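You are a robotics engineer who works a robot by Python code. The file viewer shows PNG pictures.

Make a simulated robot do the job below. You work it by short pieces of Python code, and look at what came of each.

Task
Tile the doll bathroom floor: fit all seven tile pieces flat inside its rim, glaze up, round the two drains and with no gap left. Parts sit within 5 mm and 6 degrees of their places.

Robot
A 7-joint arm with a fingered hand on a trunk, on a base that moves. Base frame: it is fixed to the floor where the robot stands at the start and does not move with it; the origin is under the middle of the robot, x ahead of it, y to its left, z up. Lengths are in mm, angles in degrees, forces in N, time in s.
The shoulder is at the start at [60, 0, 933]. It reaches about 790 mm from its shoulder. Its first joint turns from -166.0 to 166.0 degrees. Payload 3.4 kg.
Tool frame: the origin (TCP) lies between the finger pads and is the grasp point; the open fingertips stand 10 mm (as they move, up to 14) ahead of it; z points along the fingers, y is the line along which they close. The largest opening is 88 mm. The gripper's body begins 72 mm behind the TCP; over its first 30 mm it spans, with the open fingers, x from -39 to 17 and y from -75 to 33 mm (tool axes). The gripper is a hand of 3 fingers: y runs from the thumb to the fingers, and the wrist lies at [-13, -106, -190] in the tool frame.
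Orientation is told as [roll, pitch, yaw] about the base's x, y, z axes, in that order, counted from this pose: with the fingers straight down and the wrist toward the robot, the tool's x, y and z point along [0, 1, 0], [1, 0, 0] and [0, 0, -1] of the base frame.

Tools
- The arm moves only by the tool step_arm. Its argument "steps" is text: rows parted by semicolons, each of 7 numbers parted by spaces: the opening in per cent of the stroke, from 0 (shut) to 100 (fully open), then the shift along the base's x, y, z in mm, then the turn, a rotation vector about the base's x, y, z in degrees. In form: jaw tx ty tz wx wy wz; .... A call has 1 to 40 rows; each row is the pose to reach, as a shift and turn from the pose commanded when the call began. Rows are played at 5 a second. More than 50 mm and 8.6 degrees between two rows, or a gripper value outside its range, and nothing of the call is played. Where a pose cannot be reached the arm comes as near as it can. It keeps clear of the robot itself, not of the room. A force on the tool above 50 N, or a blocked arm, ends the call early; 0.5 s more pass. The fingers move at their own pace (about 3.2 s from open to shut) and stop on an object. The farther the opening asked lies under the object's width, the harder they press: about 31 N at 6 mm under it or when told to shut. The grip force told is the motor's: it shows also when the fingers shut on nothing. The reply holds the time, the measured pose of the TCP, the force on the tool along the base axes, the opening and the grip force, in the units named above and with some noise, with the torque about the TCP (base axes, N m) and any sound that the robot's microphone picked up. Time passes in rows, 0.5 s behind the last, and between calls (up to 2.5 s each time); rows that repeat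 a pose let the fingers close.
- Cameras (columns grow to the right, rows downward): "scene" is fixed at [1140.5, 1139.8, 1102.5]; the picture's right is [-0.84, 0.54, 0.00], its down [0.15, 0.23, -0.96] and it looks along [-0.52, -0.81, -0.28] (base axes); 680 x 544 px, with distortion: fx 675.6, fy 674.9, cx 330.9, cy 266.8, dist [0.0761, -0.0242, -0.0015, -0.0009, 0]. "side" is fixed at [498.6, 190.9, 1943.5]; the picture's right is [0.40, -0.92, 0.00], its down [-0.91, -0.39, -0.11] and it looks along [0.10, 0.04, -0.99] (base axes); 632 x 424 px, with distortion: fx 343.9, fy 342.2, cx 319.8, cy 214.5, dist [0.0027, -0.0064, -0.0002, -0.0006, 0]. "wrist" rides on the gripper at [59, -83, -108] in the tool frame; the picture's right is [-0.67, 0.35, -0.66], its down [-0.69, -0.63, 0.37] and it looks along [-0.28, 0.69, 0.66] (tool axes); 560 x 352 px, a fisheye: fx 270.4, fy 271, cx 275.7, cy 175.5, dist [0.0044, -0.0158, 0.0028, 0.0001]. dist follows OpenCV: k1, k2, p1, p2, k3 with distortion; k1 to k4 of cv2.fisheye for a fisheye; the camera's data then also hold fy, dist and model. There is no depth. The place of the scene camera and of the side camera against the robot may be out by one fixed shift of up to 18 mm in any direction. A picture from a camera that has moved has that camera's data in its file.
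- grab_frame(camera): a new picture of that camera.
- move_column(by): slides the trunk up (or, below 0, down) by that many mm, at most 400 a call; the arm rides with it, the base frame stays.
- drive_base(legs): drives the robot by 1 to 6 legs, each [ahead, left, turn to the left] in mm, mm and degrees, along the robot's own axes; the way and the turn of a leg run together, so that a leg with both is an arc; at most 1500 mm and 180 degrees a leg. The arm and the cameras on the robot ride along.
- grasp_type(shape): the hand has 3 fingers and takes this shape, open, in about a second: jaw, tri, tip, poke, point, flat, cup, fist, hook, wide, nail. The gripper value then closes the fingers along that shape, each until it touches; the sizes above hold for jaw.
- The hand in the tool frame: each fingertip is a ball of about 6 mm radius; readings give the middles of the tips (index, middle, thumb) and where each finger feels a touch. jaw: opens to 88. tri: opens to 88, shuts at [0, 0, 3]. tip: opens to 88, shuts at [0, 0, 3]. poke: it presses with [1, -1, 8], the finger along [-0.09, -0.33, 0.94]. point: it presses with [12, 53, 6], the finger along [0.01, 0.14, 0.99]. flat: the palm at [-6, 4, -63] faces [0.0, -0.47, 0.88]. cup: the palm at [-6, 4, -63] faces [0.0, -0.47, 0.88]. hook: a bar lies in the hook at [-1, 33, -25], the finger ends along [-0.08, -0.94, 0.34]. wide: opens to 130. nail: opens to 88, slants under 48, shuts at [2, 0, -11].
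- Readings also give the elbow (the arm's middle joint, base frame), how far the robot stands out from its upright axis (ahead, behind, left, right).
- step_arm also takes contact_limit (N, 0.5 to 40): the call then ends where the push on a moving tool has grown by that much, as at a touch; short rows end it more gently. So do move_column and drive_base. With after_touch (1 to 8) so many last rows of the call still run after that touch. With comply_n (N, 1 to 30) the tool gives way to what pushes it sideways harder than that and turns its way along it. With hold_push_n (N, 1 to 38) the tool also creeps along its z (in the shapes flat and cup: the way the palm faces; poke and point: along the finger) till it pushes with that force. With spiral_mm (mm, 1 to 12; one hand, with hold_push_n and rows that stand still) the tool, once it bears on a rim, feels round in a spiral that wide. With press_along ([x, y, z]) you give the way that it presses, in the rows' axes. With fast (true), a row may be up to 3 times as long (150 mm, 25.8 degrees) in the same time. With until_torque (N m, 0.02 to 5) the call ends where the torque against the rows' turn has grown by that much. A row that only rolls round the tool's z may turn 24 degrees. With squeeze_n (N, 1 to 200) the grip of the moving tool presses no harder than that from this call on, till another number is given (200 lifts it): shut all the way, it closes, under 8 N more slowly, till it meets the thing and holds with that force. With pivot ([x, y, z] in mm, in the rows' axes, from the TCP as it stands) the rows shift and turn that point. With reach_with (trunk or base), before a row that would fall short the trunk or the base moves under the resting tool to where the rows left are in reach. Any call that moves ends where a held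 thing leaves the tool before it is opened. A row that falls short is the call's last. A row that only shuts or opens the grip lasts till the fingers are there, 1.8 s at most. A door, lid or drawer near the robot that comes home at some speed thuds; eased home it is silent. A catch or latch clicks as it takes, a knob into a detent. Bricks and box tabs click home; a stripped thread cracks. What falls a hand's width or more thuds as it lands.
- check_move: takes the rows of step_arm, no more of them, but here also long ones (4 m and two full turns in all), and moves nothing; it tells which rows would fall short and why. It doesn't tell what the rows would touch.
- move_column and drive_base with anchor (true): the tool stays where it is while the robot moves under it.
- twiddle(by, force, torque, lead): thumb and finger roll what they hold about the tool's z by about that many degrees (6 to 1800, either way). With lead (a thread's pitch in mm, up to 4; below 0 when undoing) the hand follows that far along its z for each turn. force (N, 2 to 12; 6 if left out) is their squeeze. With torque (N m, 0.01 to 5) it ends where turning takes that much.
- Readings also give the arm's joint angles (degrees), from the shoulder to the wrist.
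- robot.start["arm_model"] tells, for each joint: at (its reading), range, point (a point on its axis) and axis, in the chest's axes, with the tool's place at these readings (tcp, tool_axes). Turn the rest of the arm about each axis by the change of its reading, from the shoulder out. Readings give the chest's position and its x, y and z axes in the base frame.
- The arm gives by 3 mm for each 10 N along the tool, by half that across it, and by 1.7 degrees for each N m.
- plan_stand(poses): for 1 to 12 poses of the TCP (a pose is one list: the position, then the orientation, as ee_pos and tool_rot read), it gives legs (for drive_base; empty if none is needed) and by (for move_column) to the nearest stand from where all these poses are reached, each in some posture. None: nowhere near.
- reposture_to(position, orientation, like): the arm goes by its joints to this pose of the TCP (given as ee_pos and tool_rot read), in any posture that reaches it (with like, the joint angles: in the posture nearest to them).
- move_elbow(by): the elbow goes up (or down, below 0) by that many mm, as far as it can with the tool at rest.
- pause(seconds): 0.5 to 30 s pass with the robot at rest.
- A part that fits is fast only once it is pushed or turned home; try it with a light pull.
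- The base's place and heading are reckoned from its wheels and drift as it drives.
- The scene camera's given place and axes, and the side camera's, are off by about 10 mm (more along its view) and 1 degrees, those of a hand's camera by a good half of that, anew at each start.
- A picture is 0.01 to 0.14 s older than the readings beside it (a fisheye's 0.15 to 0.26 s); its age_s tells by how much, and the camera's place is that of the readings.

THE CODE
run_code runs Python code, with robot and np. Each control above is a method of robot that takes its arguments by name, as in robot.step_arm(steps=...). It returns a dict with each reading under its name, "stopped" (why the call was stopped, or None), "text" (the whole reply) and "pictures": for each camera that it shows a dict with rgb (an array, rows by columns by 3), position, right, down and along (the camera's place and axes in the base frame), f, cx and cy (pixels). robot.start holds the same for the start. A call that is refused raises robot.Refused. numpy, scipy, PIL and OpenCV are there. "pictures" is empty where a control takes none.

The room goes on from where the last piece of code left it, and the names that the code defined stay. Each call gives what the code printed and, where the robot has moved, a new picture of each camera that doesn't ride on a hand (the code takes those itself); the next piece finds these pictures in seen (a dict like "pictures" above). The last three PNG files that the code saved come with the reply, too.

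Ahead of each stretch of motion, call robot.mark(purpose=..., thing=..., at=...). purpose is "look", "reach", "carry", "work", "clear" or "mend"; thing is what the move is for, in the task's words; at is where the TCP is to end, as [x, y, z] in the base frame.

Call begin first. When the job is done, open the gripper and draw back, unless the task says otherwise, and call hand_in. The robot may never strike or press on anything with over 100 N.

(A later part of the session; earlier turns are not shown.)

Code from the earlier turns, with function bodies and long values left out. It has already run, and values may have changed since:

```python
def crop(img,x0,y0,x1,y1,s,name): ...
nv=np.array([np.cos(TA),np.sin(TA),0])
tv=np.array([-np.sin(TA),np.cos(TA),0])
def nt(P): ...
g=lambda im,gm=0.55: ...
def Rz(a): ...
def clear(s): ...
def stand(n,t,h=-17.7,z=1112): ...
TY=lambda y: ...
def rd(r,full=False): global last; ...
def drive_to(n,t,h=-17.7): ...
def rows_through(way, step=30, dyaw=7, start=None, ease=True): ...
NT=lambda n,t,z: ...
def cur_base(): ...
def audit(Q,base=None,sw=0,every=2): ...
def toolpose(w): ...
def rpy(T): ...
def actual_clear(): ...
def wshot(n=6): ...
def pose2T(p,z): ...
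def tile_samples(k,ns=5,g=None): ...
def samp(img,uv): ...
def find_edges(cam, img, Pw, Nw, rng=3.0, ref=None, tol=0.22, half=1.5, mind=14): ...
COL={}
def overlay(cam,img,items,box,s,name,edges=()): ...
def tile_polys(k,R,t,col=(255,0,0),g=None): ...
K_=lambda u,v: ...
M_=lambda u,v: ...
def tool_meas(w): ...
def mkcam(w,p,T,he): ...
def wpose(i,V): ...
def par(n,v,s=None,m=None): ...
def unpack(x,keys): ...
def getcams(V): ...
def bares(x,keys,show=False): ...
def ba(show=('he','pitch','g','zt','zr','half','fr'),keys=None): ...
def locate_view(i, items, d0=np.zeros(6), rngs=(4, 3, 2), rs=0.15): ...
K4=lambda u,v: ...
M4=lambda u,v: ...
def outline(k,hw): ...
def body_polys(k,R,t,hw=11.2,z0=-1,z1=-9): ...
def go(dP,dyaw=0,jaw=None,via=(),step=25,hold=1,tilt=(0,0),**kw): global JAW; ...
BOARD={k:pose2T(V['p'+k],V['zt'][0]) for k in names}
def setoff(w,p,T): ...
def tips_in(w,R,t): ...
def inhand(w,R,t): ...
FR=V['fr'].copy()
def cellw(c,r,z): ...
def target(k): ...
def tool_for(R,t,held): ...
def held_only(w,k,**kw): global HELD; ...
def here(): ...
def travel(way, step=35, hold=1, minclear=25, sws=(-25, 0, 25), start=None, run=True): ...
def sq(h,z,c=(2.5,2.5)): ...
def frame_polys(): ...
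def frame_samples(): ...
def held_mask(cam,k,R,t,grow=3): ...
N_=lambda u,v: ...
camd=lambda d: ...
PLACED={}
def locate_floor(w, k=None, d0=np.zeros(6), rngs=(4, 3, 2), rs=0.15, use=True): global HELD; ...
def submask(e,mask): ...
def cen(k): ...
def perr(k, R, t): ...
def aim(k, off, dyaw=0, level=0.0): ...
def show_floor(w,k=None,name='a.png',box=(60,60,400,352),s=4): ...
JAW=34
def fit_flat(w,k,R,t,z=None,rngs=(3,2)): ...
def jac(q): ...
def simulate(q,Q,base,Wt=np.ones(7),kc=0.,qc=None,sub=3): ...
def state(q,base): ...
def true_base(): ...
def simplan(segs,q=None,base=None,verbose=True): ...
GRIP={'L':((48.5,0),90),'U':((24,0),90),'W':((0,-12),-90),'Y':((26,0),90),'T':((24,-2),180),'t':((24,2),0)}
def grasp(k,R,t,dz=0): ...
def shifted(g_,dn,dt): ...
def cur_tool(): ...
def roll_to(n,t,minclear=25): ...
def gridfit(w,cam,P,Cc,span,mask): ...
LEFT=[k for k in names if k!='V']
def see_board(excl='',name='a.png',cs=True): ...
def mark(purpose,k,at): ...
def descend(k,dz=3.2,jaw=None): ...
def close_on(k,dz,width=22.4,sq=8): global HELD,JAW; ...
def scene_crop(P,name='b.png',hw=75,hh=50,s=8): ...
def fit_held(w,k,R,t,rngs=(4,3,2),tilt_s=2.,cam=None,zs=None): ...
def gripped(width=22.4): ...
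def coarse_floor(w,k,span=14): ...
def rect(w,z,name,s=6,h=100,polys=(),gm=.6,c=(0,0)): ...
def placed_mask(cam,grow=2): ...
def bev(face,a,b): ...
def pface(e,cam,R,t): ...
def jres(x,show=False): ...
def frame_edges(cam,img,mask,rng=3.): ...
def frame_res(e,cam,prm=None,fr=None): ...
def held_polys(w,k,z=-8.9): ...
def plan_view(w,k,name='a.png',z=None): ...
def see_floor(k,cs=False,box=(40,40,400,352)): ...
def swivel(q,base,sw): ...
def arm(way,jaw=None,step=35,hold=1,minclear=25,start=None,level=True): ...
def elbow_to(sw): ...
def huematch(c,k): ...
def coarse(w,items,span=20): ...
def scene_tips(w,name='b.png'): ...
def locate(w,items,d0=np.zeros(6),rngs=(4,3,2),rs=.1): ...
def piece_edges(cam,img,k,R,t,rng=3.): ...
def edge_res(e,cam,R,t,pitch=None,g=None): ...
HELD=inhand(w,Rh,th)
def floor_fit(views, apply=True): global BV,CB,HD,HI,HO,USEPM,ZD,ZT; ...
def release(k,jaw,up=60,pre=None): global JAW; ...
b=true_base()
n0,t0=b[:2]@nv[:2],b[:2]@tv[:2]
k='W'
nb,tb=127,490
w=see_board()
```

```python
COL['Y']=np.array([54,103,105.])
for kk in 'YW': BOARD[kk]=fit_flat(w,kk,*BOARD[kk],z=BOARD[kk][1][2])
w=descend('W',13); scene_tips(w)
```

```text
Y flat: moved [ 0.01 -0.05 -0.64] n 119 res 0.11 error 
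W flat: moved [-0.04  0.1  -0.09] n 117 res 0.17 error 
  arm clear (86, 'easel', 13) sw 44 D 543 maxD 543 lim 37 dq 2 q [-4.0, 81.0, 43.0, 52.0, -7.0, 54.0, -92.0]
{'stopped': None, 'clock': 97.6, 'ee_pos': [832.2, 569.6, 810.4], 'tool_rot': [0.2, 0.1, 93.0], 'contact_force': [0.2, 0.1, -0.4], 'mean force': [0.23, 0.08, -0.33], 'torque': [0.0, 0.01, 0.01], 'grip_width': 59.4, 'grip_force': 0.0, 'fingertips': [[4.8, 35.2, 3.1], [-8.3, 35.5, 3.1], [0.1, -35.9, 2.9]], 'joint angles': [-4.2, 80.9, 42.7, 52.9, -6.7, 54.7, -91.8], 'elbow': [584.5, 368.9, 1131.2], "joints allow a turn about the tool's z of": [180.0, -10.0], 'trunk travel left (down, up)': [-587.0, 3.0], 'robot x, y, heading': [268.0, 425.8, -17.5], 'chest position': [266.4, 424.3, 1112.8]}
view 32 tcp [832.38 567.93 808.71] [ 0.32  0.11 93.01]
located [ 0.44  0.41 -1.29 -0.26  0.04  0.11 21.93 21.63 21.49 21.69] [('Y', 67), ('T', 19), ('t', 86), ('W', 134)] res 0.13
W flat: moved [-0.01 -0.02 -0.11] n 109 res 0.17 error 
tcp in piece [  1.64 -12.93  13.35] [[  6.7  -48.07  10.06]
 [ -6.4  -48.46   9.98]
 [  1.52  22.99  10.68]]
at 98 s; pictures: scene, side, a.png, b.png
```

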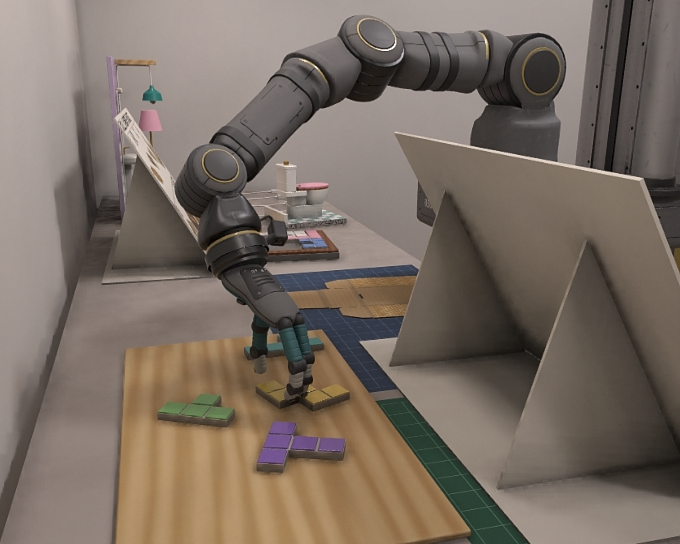

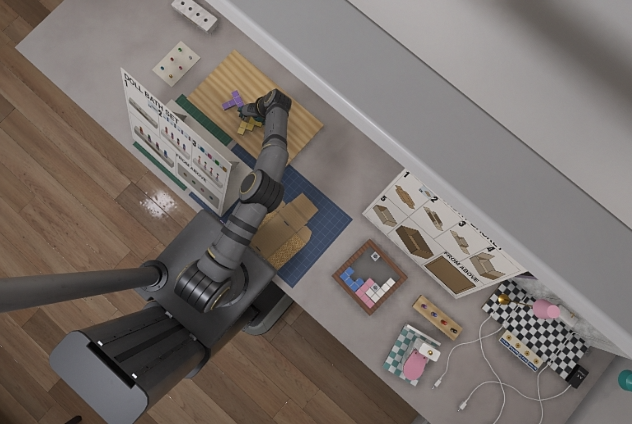

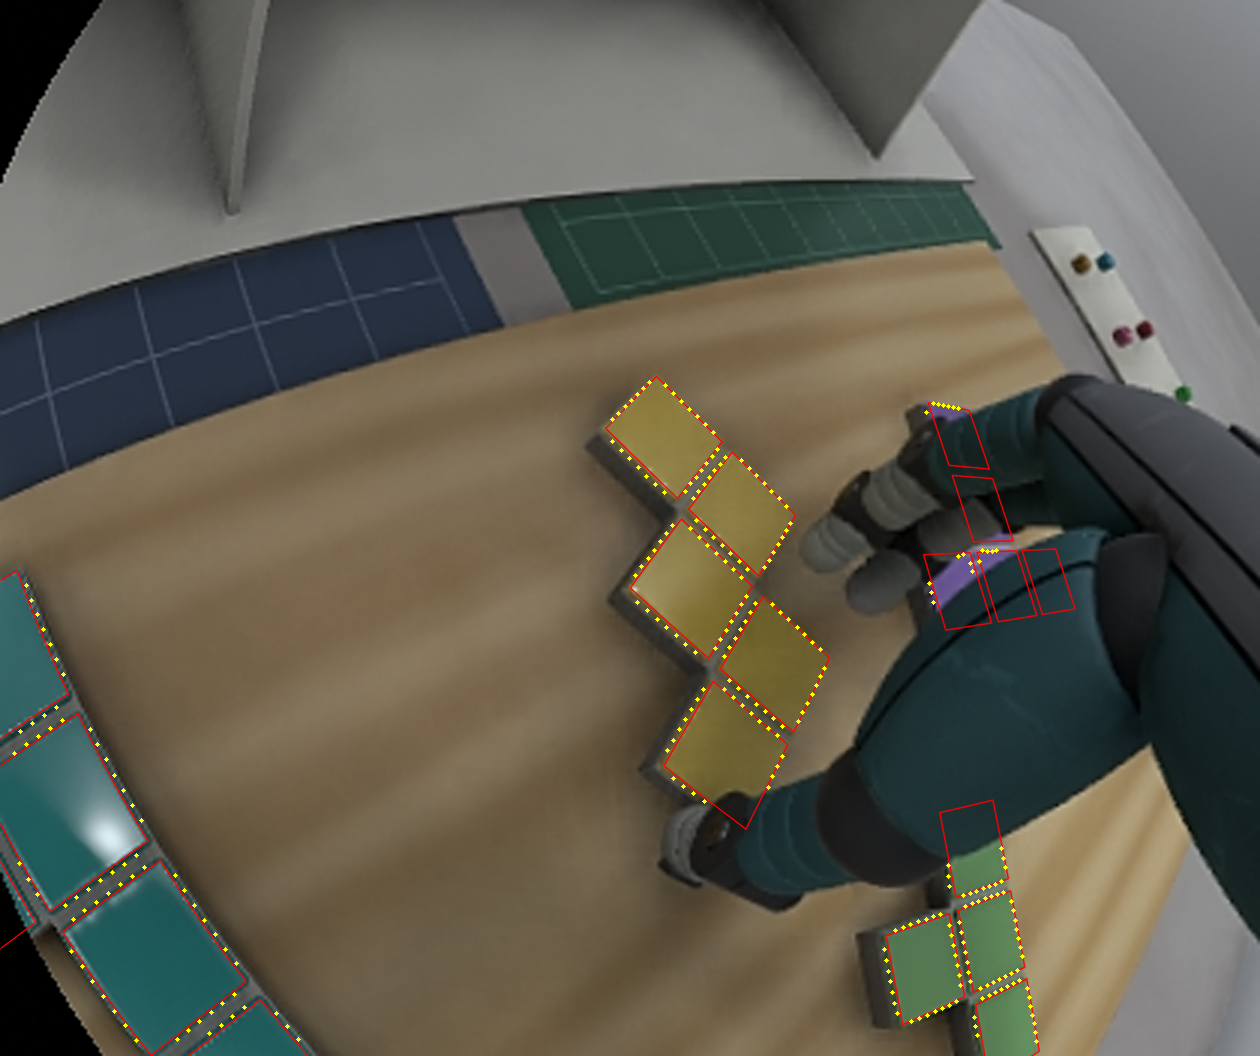

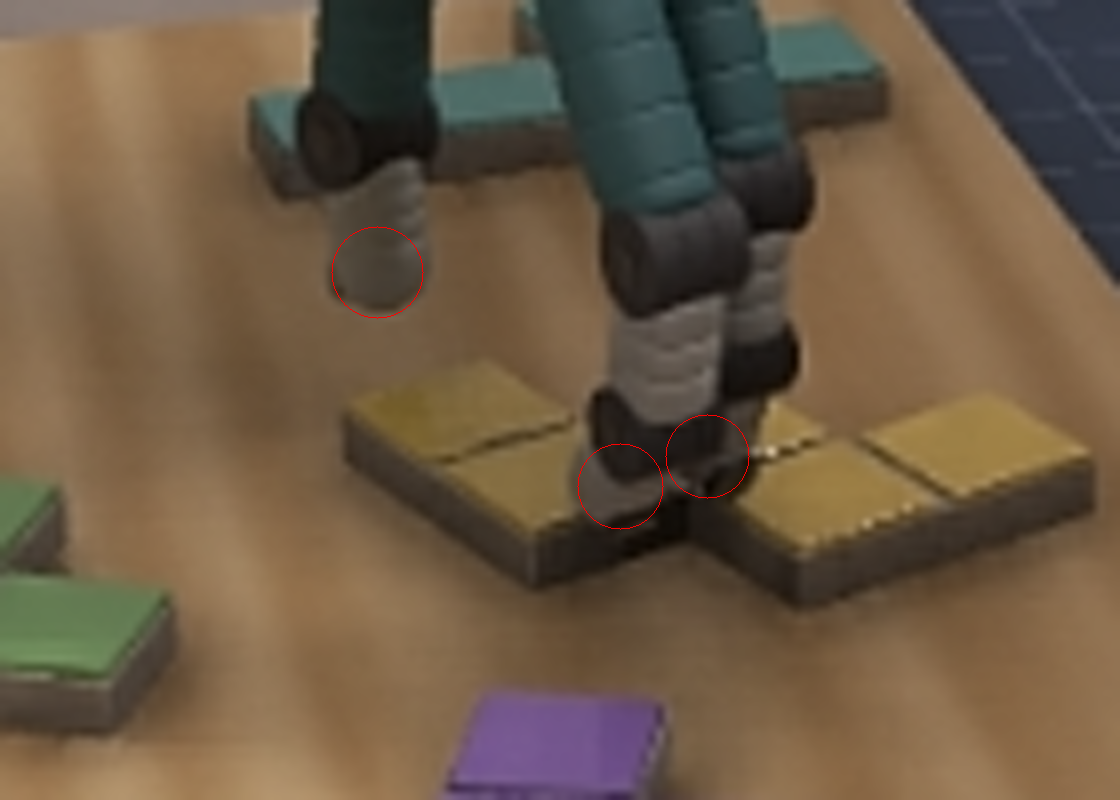

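```python
GRIP['W']=((0.3,-12),-90)
def final_down(k,dz):
    p,y=here(); g_=grasp(k,*BOARD[k],dz); d=np.array(g_[:3])-p
    r=go(d,0,via=[list(d*[1,1,.25])+[0,JAW]],step=5,hold=1,contact_limit=3)
    w=see_board(cs=False); print('tcp in piece',((w['tool'][0]-BOARD[k][1])@BOARD[k][0]).round(2),tips_in(w,*BOARD[k])); assert r['stopped'] is None; return w
w=final_down('W',2.3); w=close_on('W',1.7,width=46.4)
```

```text
{'stopped': None, 'clock': 99.1, 'ee_pos': [834.4, 567.1, 796.4], 'tool_rot': [0.2, 0.2, 93.0], 'contact_force': [0.1, 0.1, -0.8], 'torque': [-0.02, -0.02, 0.02], 'grip_width': 59.4, 'grip_force': 0.0, 'fingertips': [[4.8, 35.2, 3.1], [-8.3, 35.5, 3.1], [0.1, -35.9, 2.9]], 'joint angles': [-5.2, 83.4, 42.5, 49.8, -6.8, 55.2, -92.8], 'elbow': [580.8, 372.4, 1116.0], "joints allow a turn about the tool's z of": [170.0, -10.0], 'trunk travel left (down, up)': [-587.0, 3.0], 'robot x, y, heading': [268.0, 425.8, -17.5], 'chest position': [266.4, 424.3, 1112.8]}
view 33 tcp [833.69 567.13 797.62] [ 0.39  0.13 93.04]
located [ 0.55  0.93  0.85 -0.15  0.   -0.03 21.91 21.67 21.54 21.69] [('Y', 58), ('T', 22), ('t', 86), ('W', 134)] res 0.14
tcp in piece [ -0.63 -12.1    2.94] [[  4.42 -47.25  -0.32]
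 [ -8.68 -47.63  -0.4 ]
 [ -0.75  23.82   0.24]]
last correction [-0.92 -0.14 -1.24]
{'stopped': None, 'clock': 100.9, 'ee_pos': [833.9, 567.0, 796.1], 'tool_rot': [0.2, 0.1, 93.0], 'contact_force': [-0.3, -0.1, 0.5], 'mean force': [-0.11, -0.01, 0.22], 'torque': [0.03, 0.02, 0.0], 'grip_width': 41.5, 'grip_force': 8.0, 'fingertips': [[5.0, 26.2, 4.0], [-9.2, 27.0, 3.3], [0.5, -28.5, 2.2]], 'touch': [[5.2, 22.2, 4.2], [-8.9, 21.2, 2.9], [0.3, -25.5, 2.5]], 'joint angles': [-5.0, 83.3, 42.5, 50.0, -6.8, 55.1, -92.8], 'elbow': [581.4, 371.7, 1120.1], "joints allow a turn about the tool's z of": [170.0, -10.0], 'trunk travel left (down, up)': [-587.0, 3.0], 'robot x, y, heading': [268.0, 425.8, -17.5], 'chest position': [266.4, 424.4, 1112.8]}
view 34 tcp [833.28 567.01 797.27] [ 0.39  0.09 93.05]
held W moved [-0.44  0.01 -0.01  0.31 -0.64  0.38 21.62] n 128 res 0.12 sd [0.07 0.18 0.22 0.25 0.22 0.15 0.06]
tcp in piece [ -0.05 -11.86   1.57] [[  5.03 -38.01  -2.62]
 [ -9.18 -38.82  -2.17]
 [  0.49  16.67  -0.33]]
at 101 s; pictures: scene, side, a.png, b.png
```

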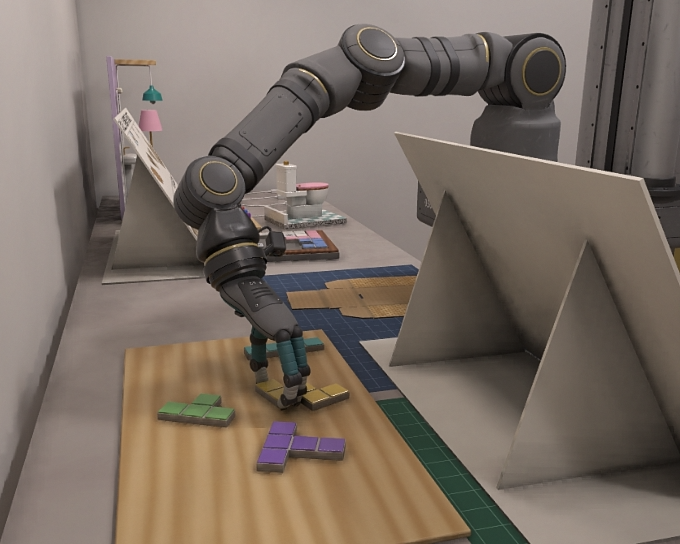

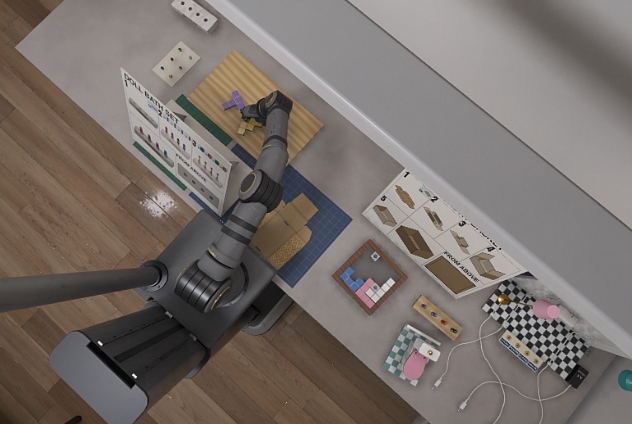

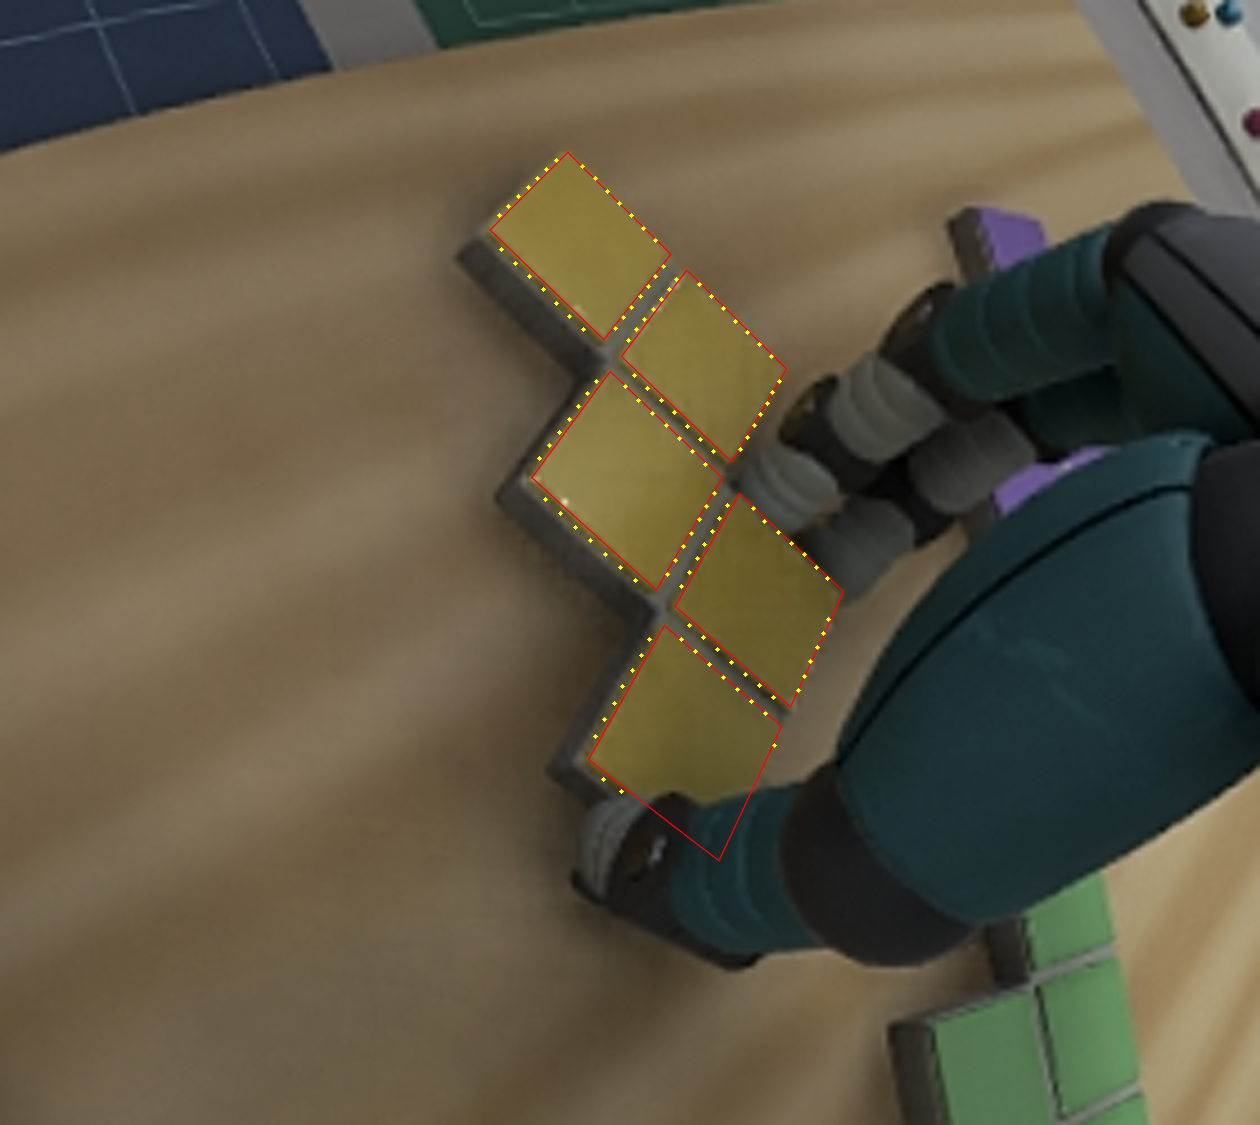

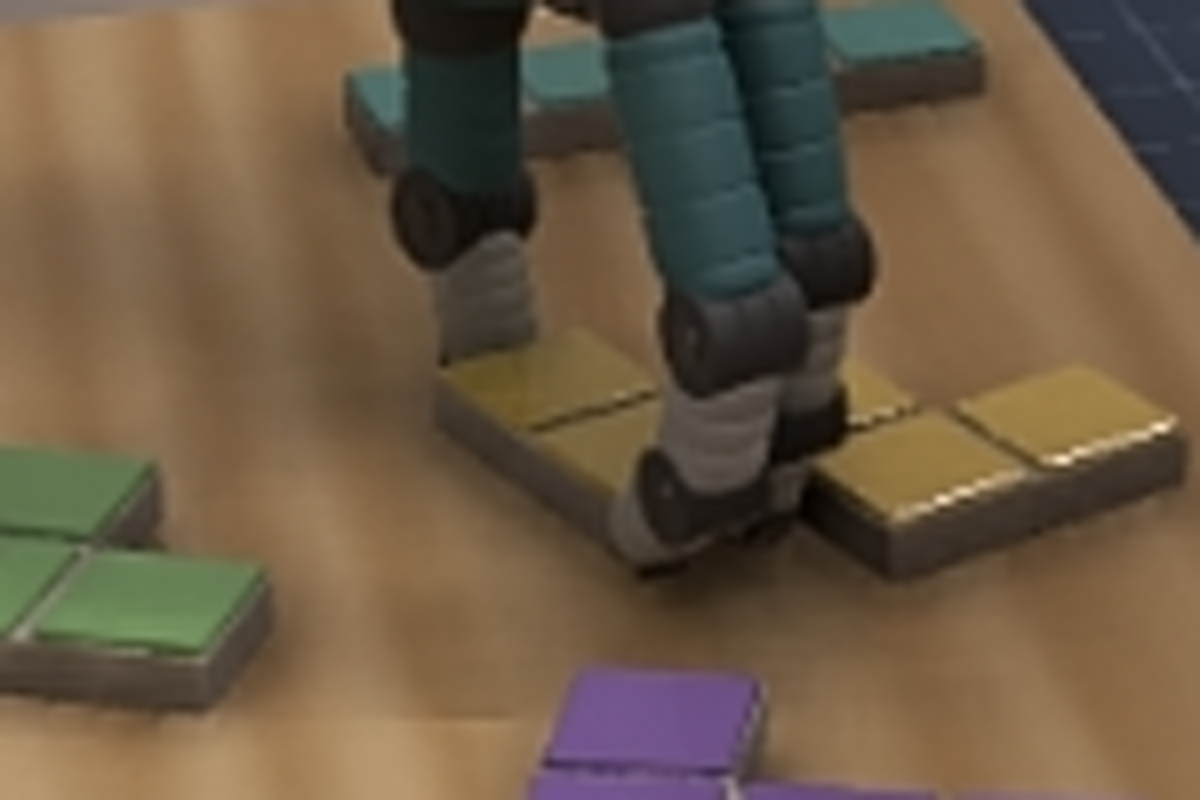

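```python
k='W'; LEFT.remove(k); pT,TT=tool_for(*target(k),HELD); mark('carry',k,pT)
arm([grasp(k,*BOARD[k],22),shifted(grasp(k,*BOARD[k],50),-3,-25)],step=14,hold=0,start=here()); assert gripped(43)
w=wshot(); Rh,th=held_only(w,k); print(((w['tool'][0]-th)@Rh).round(2)); assert np.degrees(np.arccos(Rh[2,2]))<6
pT,TT=tool_for(*target(k),HELD); yT=rpy(TT)[2]
arm([NT(540,420,865)+[80],list(pT+NT(4,20,45))+[yT],list(pT+[0,0,26])+[yT]],hold=2)
w=see_floor(k,True); print('U',perr('U',*fit_held(w,'U',*PLACED['U'],rngs=(2,2))))
```

```text
arm clear (86, 'easel', 13) sw 42 D 523 maxD 543 lim 37 dq 5 q [2.0, 73.0, 44.0, 63.0, -6.0, 54.0, -92.0]
{'stopped': None, 'clock': 102.8, 'ee_pos': [822.9, 543.7, 843.4], 'tool_rot': [0.3, 0.2, 92.5], 'contact_force': [-0.1, 0.8, 0.3], 'torque': [-0.02, -0.02, -0.01], 'grip_width': 41.5, 'grip_force': 7.9, 'fingertips': [[5.3, 26.1, 2.9], [-8.5, 25.9, 3.1], [0.5, -28.5, 2.2]], 'touch': [[4.6, 22.8, 3.0], [-8.6, 22.2, 2.9], [-0.6, -25.1, 2.8]], 'joint angles': [2.0, 73.4, 43.6, 62.6, -5.8, 54.2, -91.4], 'elbow': [573.7, 344.1, 1163.9], "joints allow a turn about the tool's z of": [190.0, -20.0], 'trunk travel left (down, up)': [-587.0, 3.0], 'robot x, y, heading': [268.0, 425.8, -17.5], 'chest position': [266.4, 424.2, 1112.8]}
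view 35 tcp [822.92 542.62 843.55] [ 0.32  0.22 92.58]
held W moved [ 0.35 -0.22 -1.62  0.27 -2.8  -0.38 21.68] n 130 res 0.12 sd [0.08 0.18 0.23 0.26 0.23 0.15 0.06]
in hand [ -0.11 -12.2    2.45] piece rpy [  -0.53    3.47 -177.77]
[  0.03 -12.23   2.3 ]
  arm clear (100, 'bottles', 28) sw 32 D 539 maxD 539 lim 31 dq 9 q [72.0, 74.0, 33.0, 55.0, -8.0, 84.0, -135.0]
{'stopped': None, 'clock': 108.1, 'ee_pos': [508.0, -0.5, 832.3], 'tool_rot': [0.3, 0.3, 67.4], 'contact_force': [-0.6, 0.4, -0.1], 'mean force': [-0.13, -0.31, -0.55], 'torque': [0.02, -0.02, 0.01], 'grip_width': 41.5, 'grip_force': 8.2, 'fingertips': [[5.3, 26.1, 2.9], [-8.5, 25.9, 3.1], [0.5, -28.5, 2.2]], 'touch': [[4.7, 21.8, 2.8], [-8.6, 21.5, 2.8], [0.6, -24.8, 2.4]], 'joint angles': [71.0, 74.3, 32.3, 54.6, -7.5, 84.1, -134.9], 'elbow': [349.9, 147.0, 1155.2], "joints allow a turn about the tool's z of": [360.0, -50.0], 'trunk travel left (down, up)': [-587.0, 3.0], 'robot x, y, heading': [268.0, 425.8, -17.5], 'chest position': [266.5, 424.2, 1112.7]}
view 36 tcp [506.82  -1.98 831.54] [ 0.35  0.27 67.33]
coarse [ 0.019 -1.     4.   ] 132
held W moved [-1.07 -1.28  1.92 -0.45 -0.19 -0.43 21.53] n 77 res 0.18 sd [0.32 0.37 0.58 0.35 0.42 0.23 0.12]
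floor [-1.64  4.21  0.09 -0.09 -0.07  0.08] 60 [('V', 100), ('L', 87), ('U', 90)] res 0.11 sd [0.07 0.08 0.11 0.07 0.09 0.05]
W error [-0.55 -4.1  27.49  3.91  0.05 -0.36]
force in floor axes [ 0.3  0.  -0.6]
held U moved [-0.41 -0.41  0.88 -0.37  0.18  0.11 21.53] n 97 res 0.1 sd [0.11 0.29 0.41 0.24 0.39 0.12 0.08]
U [ 0.75 -0.18  0.88 -0.02 -0.41 -0.61]
at 108 s; pictures: scene, side, a.png, b.png, c.png
```

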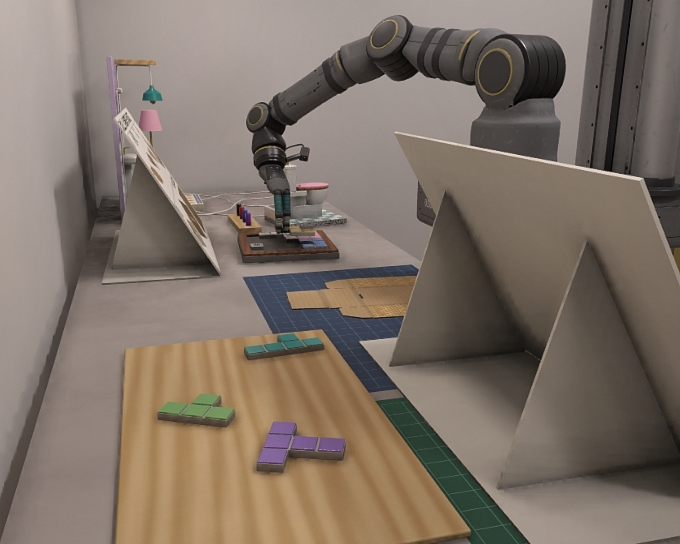

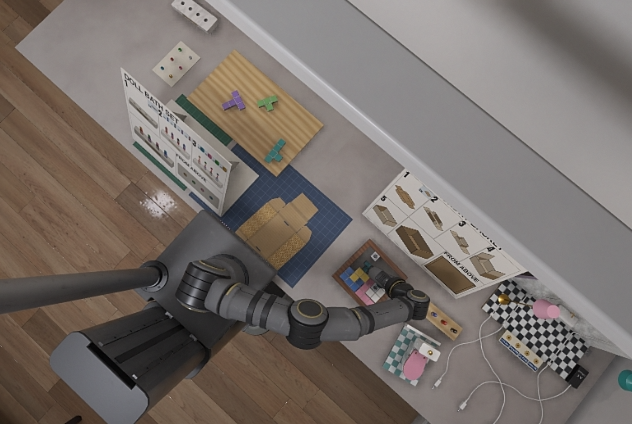

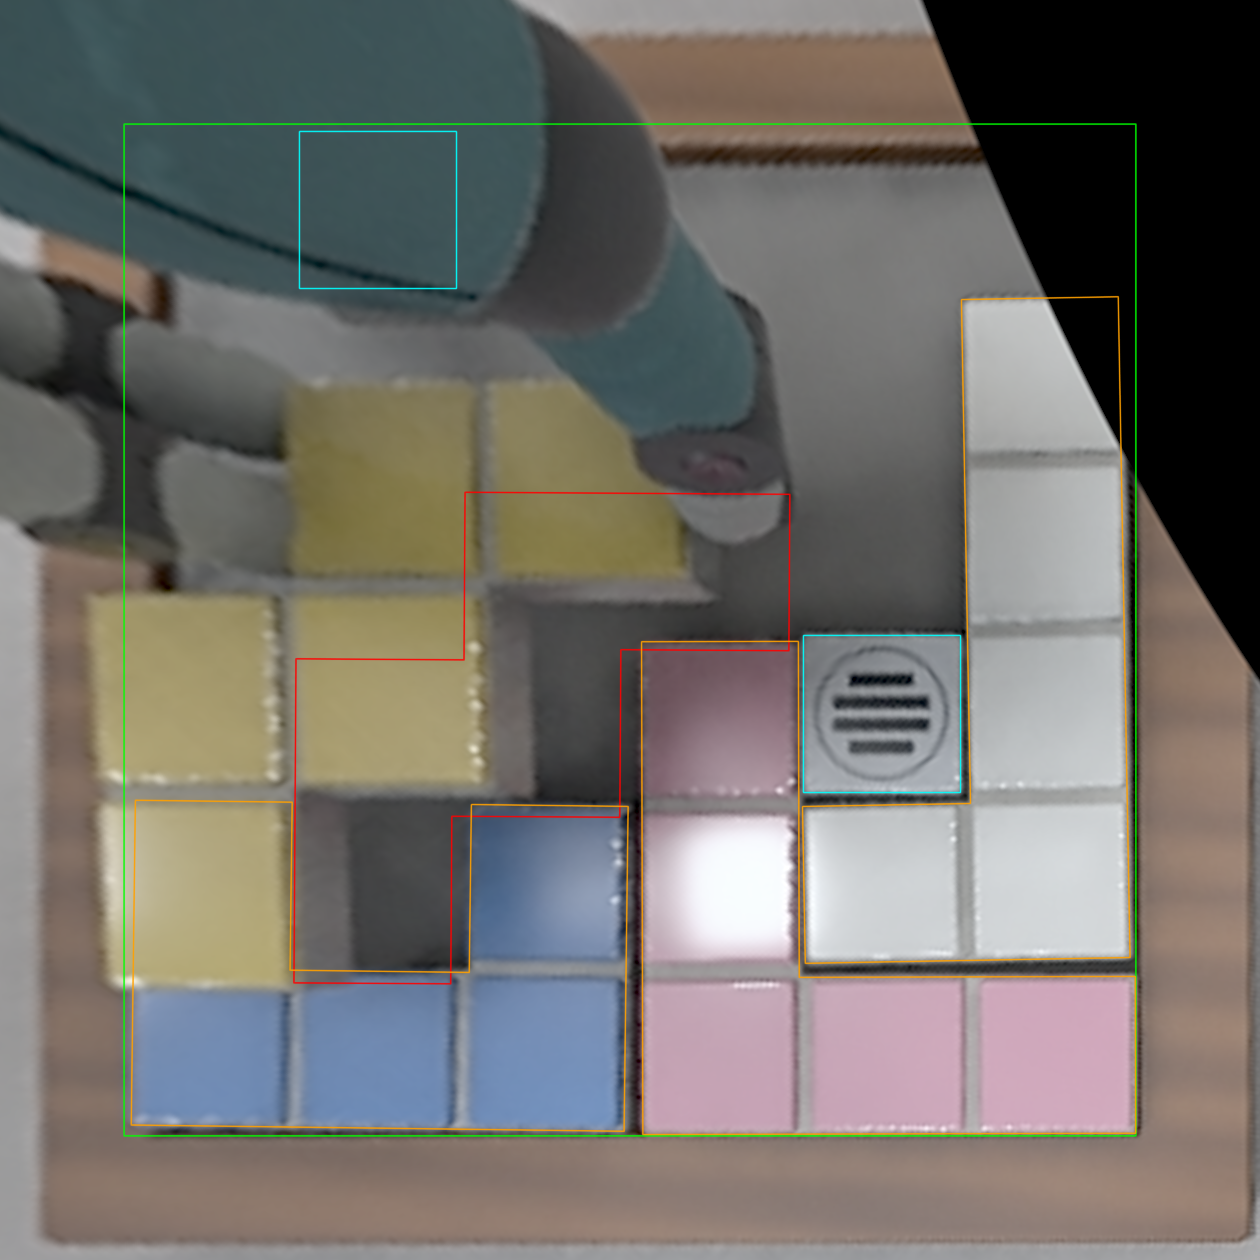

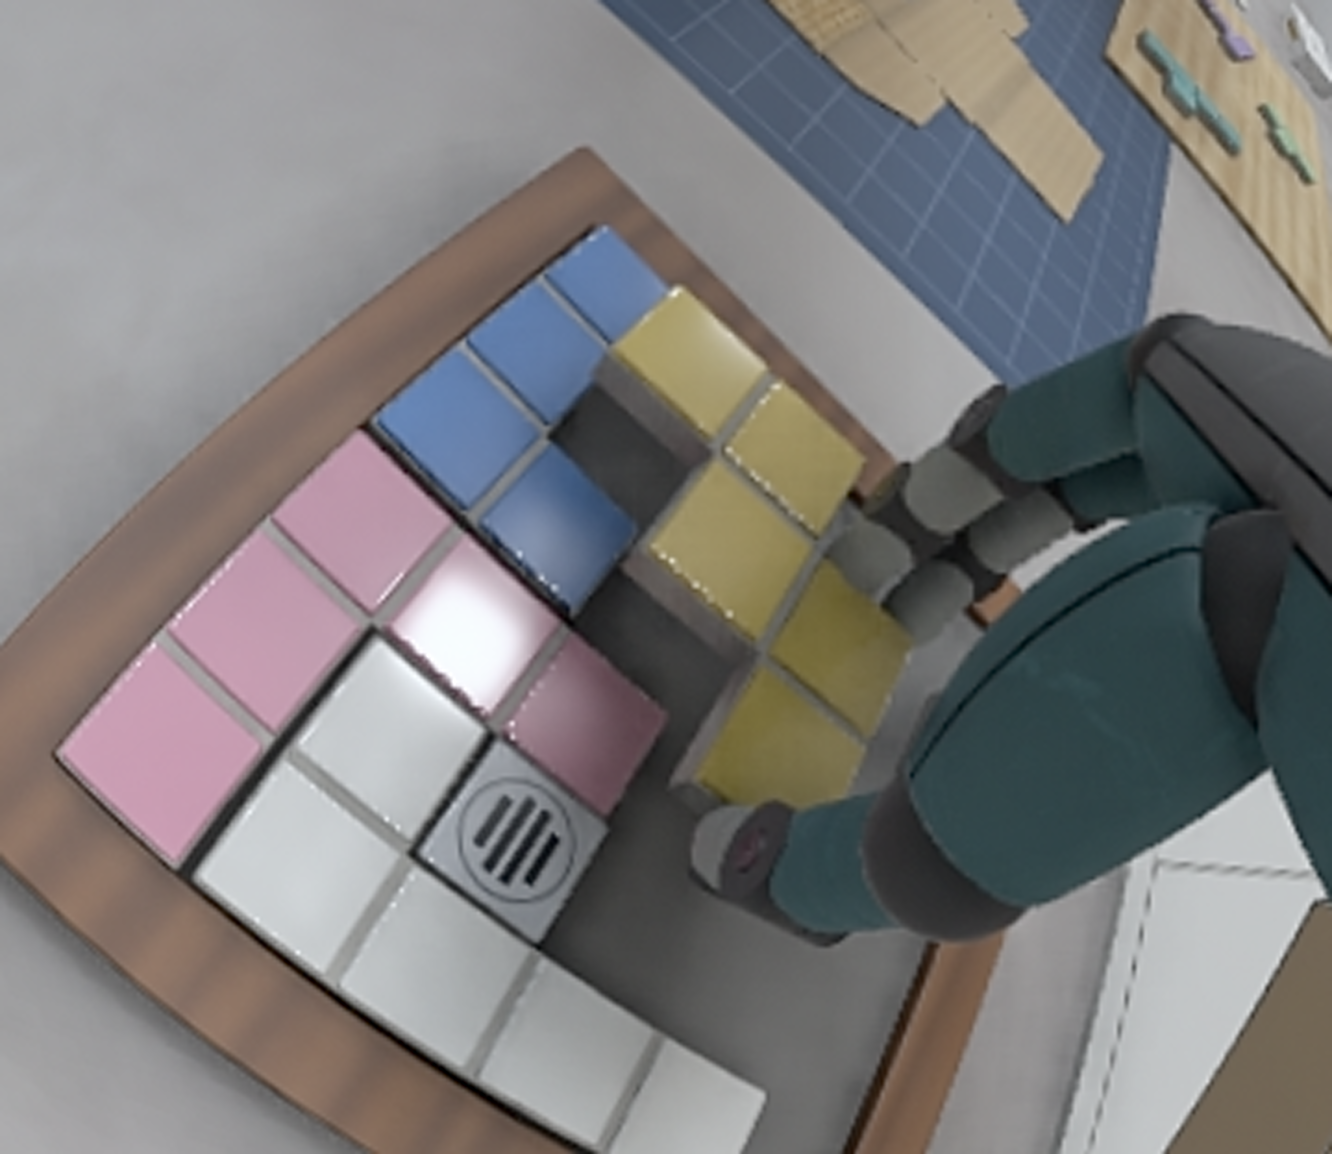

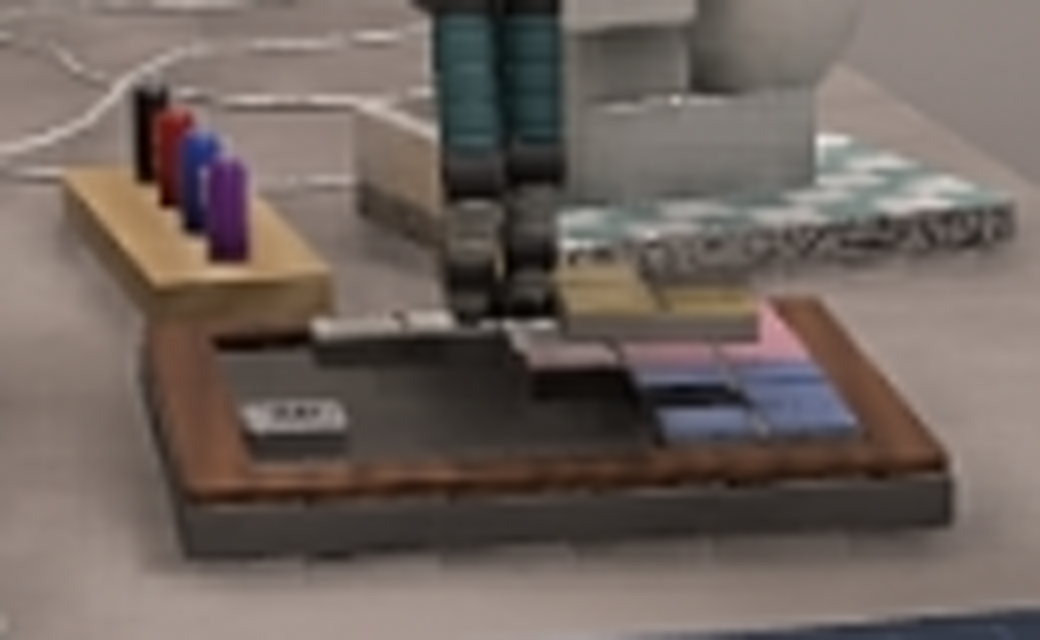

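```python
_hm=huematch
def huematch(c,k):
    if k!='W': return _hm(c,k)
    c=np.asarray(c,float); v=c-c.mean(-1,keepdims=True); nv_=np.linalg.norm(v,axis=-1); vr=COL[k]-COL[k].mean(); cs=v@vr/np.linalg.norm(vr)/(nv_+1e-6)
    return (cs>.97)&(nv_>.35*np.linalg.norm(vr))&(c.mean(-1)>.35*COL[k].mean())
PLACED['U']=fit_flat(w,'U',*PLACED['U'])
locate_floor(w,'W'); print(((w['tool'][0]-w['held'][1])@w['held'][0]).round(2))
dP,dy,tl=aim('W',[.4,.8,12.5],level=.8); print(dP,dy,tl)
go(dP,dy,via=[list(dP*[.95,.95,.5])+[dy,JAW]],step=6,hold=2,tilt=tl)
w=see_floor('W'); print(((w['tool'][0]-w['held'][1])@w['held'][0]).round(2))
```

```text
U flat: moved [-0.19  0.22  0.15] n 90 res 0.14 error [ 0.08 -0.22  0.    0.    0.   -0.57]
held W moved [ 0.55  0.72 -0.96  0.04  0.37  0.08 21.68] n 129 res 0.16 sd [0.15 0.15 0.24 0.24 0.28 0.16 0.07]
floor [-0.03  0.03  0.14 -0.09 -0.08  0.03] 61 [('V', 100), ('L', 87), ('U', 90)] res 0.1 sd [0.07 0.08 0.11 0.07 0.09 0.05]
W error [-1.43 -3.93 26.59  3.56 -0.05 -0.24]
[ -0.26 -13.04   1.18]
[  3.81967675  -3.51576084 -15.06284012] 0.24248212344814024 [1.14533018 2.60854828]
{'stopped': None, 'clock': 109.8, 'ee_pos': [511.6, -2.8, 817.6], 'tool_rot': [3.1, 0.1, 67.4], 'contact_force': [-0.2, -1.0, -0.7], 'mean force': [-0.09, 0.07, -0.23], 'torque': [-0.01, -0.01, -0.05], 'grip_width': 41.2, 'grip_force': 8.3, 'fingertips': [[6.7, 25.5, 3.7], [-8.5, 25.9, 3.1], [1.1, -29.4, 3.0]], 'touch': [[5.2, 22.1, 2.5], [-9.0, 21.6, 2.6], [-0.1, -24.6, 2.8]], 'joint angles': [67.1, 79.9, 30.9, 45.4, -8.3, 88.1, -133.6], 'elbow': [364.1, 145.7, 1129.4], "joints allow a turn about the tool's z of": [330.0, -40.0], 'trunk travel left (down, up)': [-587.0, 3.0], 'robot x, y, heading': [268.0, 425.8, -17.5], 'chest position': [266.5, 424.2, 1112.7]}
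view 37 tcp [512.74  -5.27 817.85] [ 3.11  0.14 67.43]
held W moved [-0.73 -0.32 -0.03 -0.16 -0.05  1.31 21.68] n 133 res 0.12 sd [0.12 0.14 0.22 0.21 0.24 0.14 0.06]
floor [ 0.28 -1.38 -0.54 -0.12 -0.09 -0.06] 67 [('V', 121), ('L', 89), ('U', 104)] res 0.09 sd [0.05 0.06 0.09 0.06 0.08 0.04]
W error [ 1.03  1.71 12.64  0.92 -0.07  1.06]
force in floor axes [-0.  -0.1 -0.2]
[ -0.45 -13.17   1.13]
at 110 s; pictures: scene, side, a.png, b.png, c.png
```

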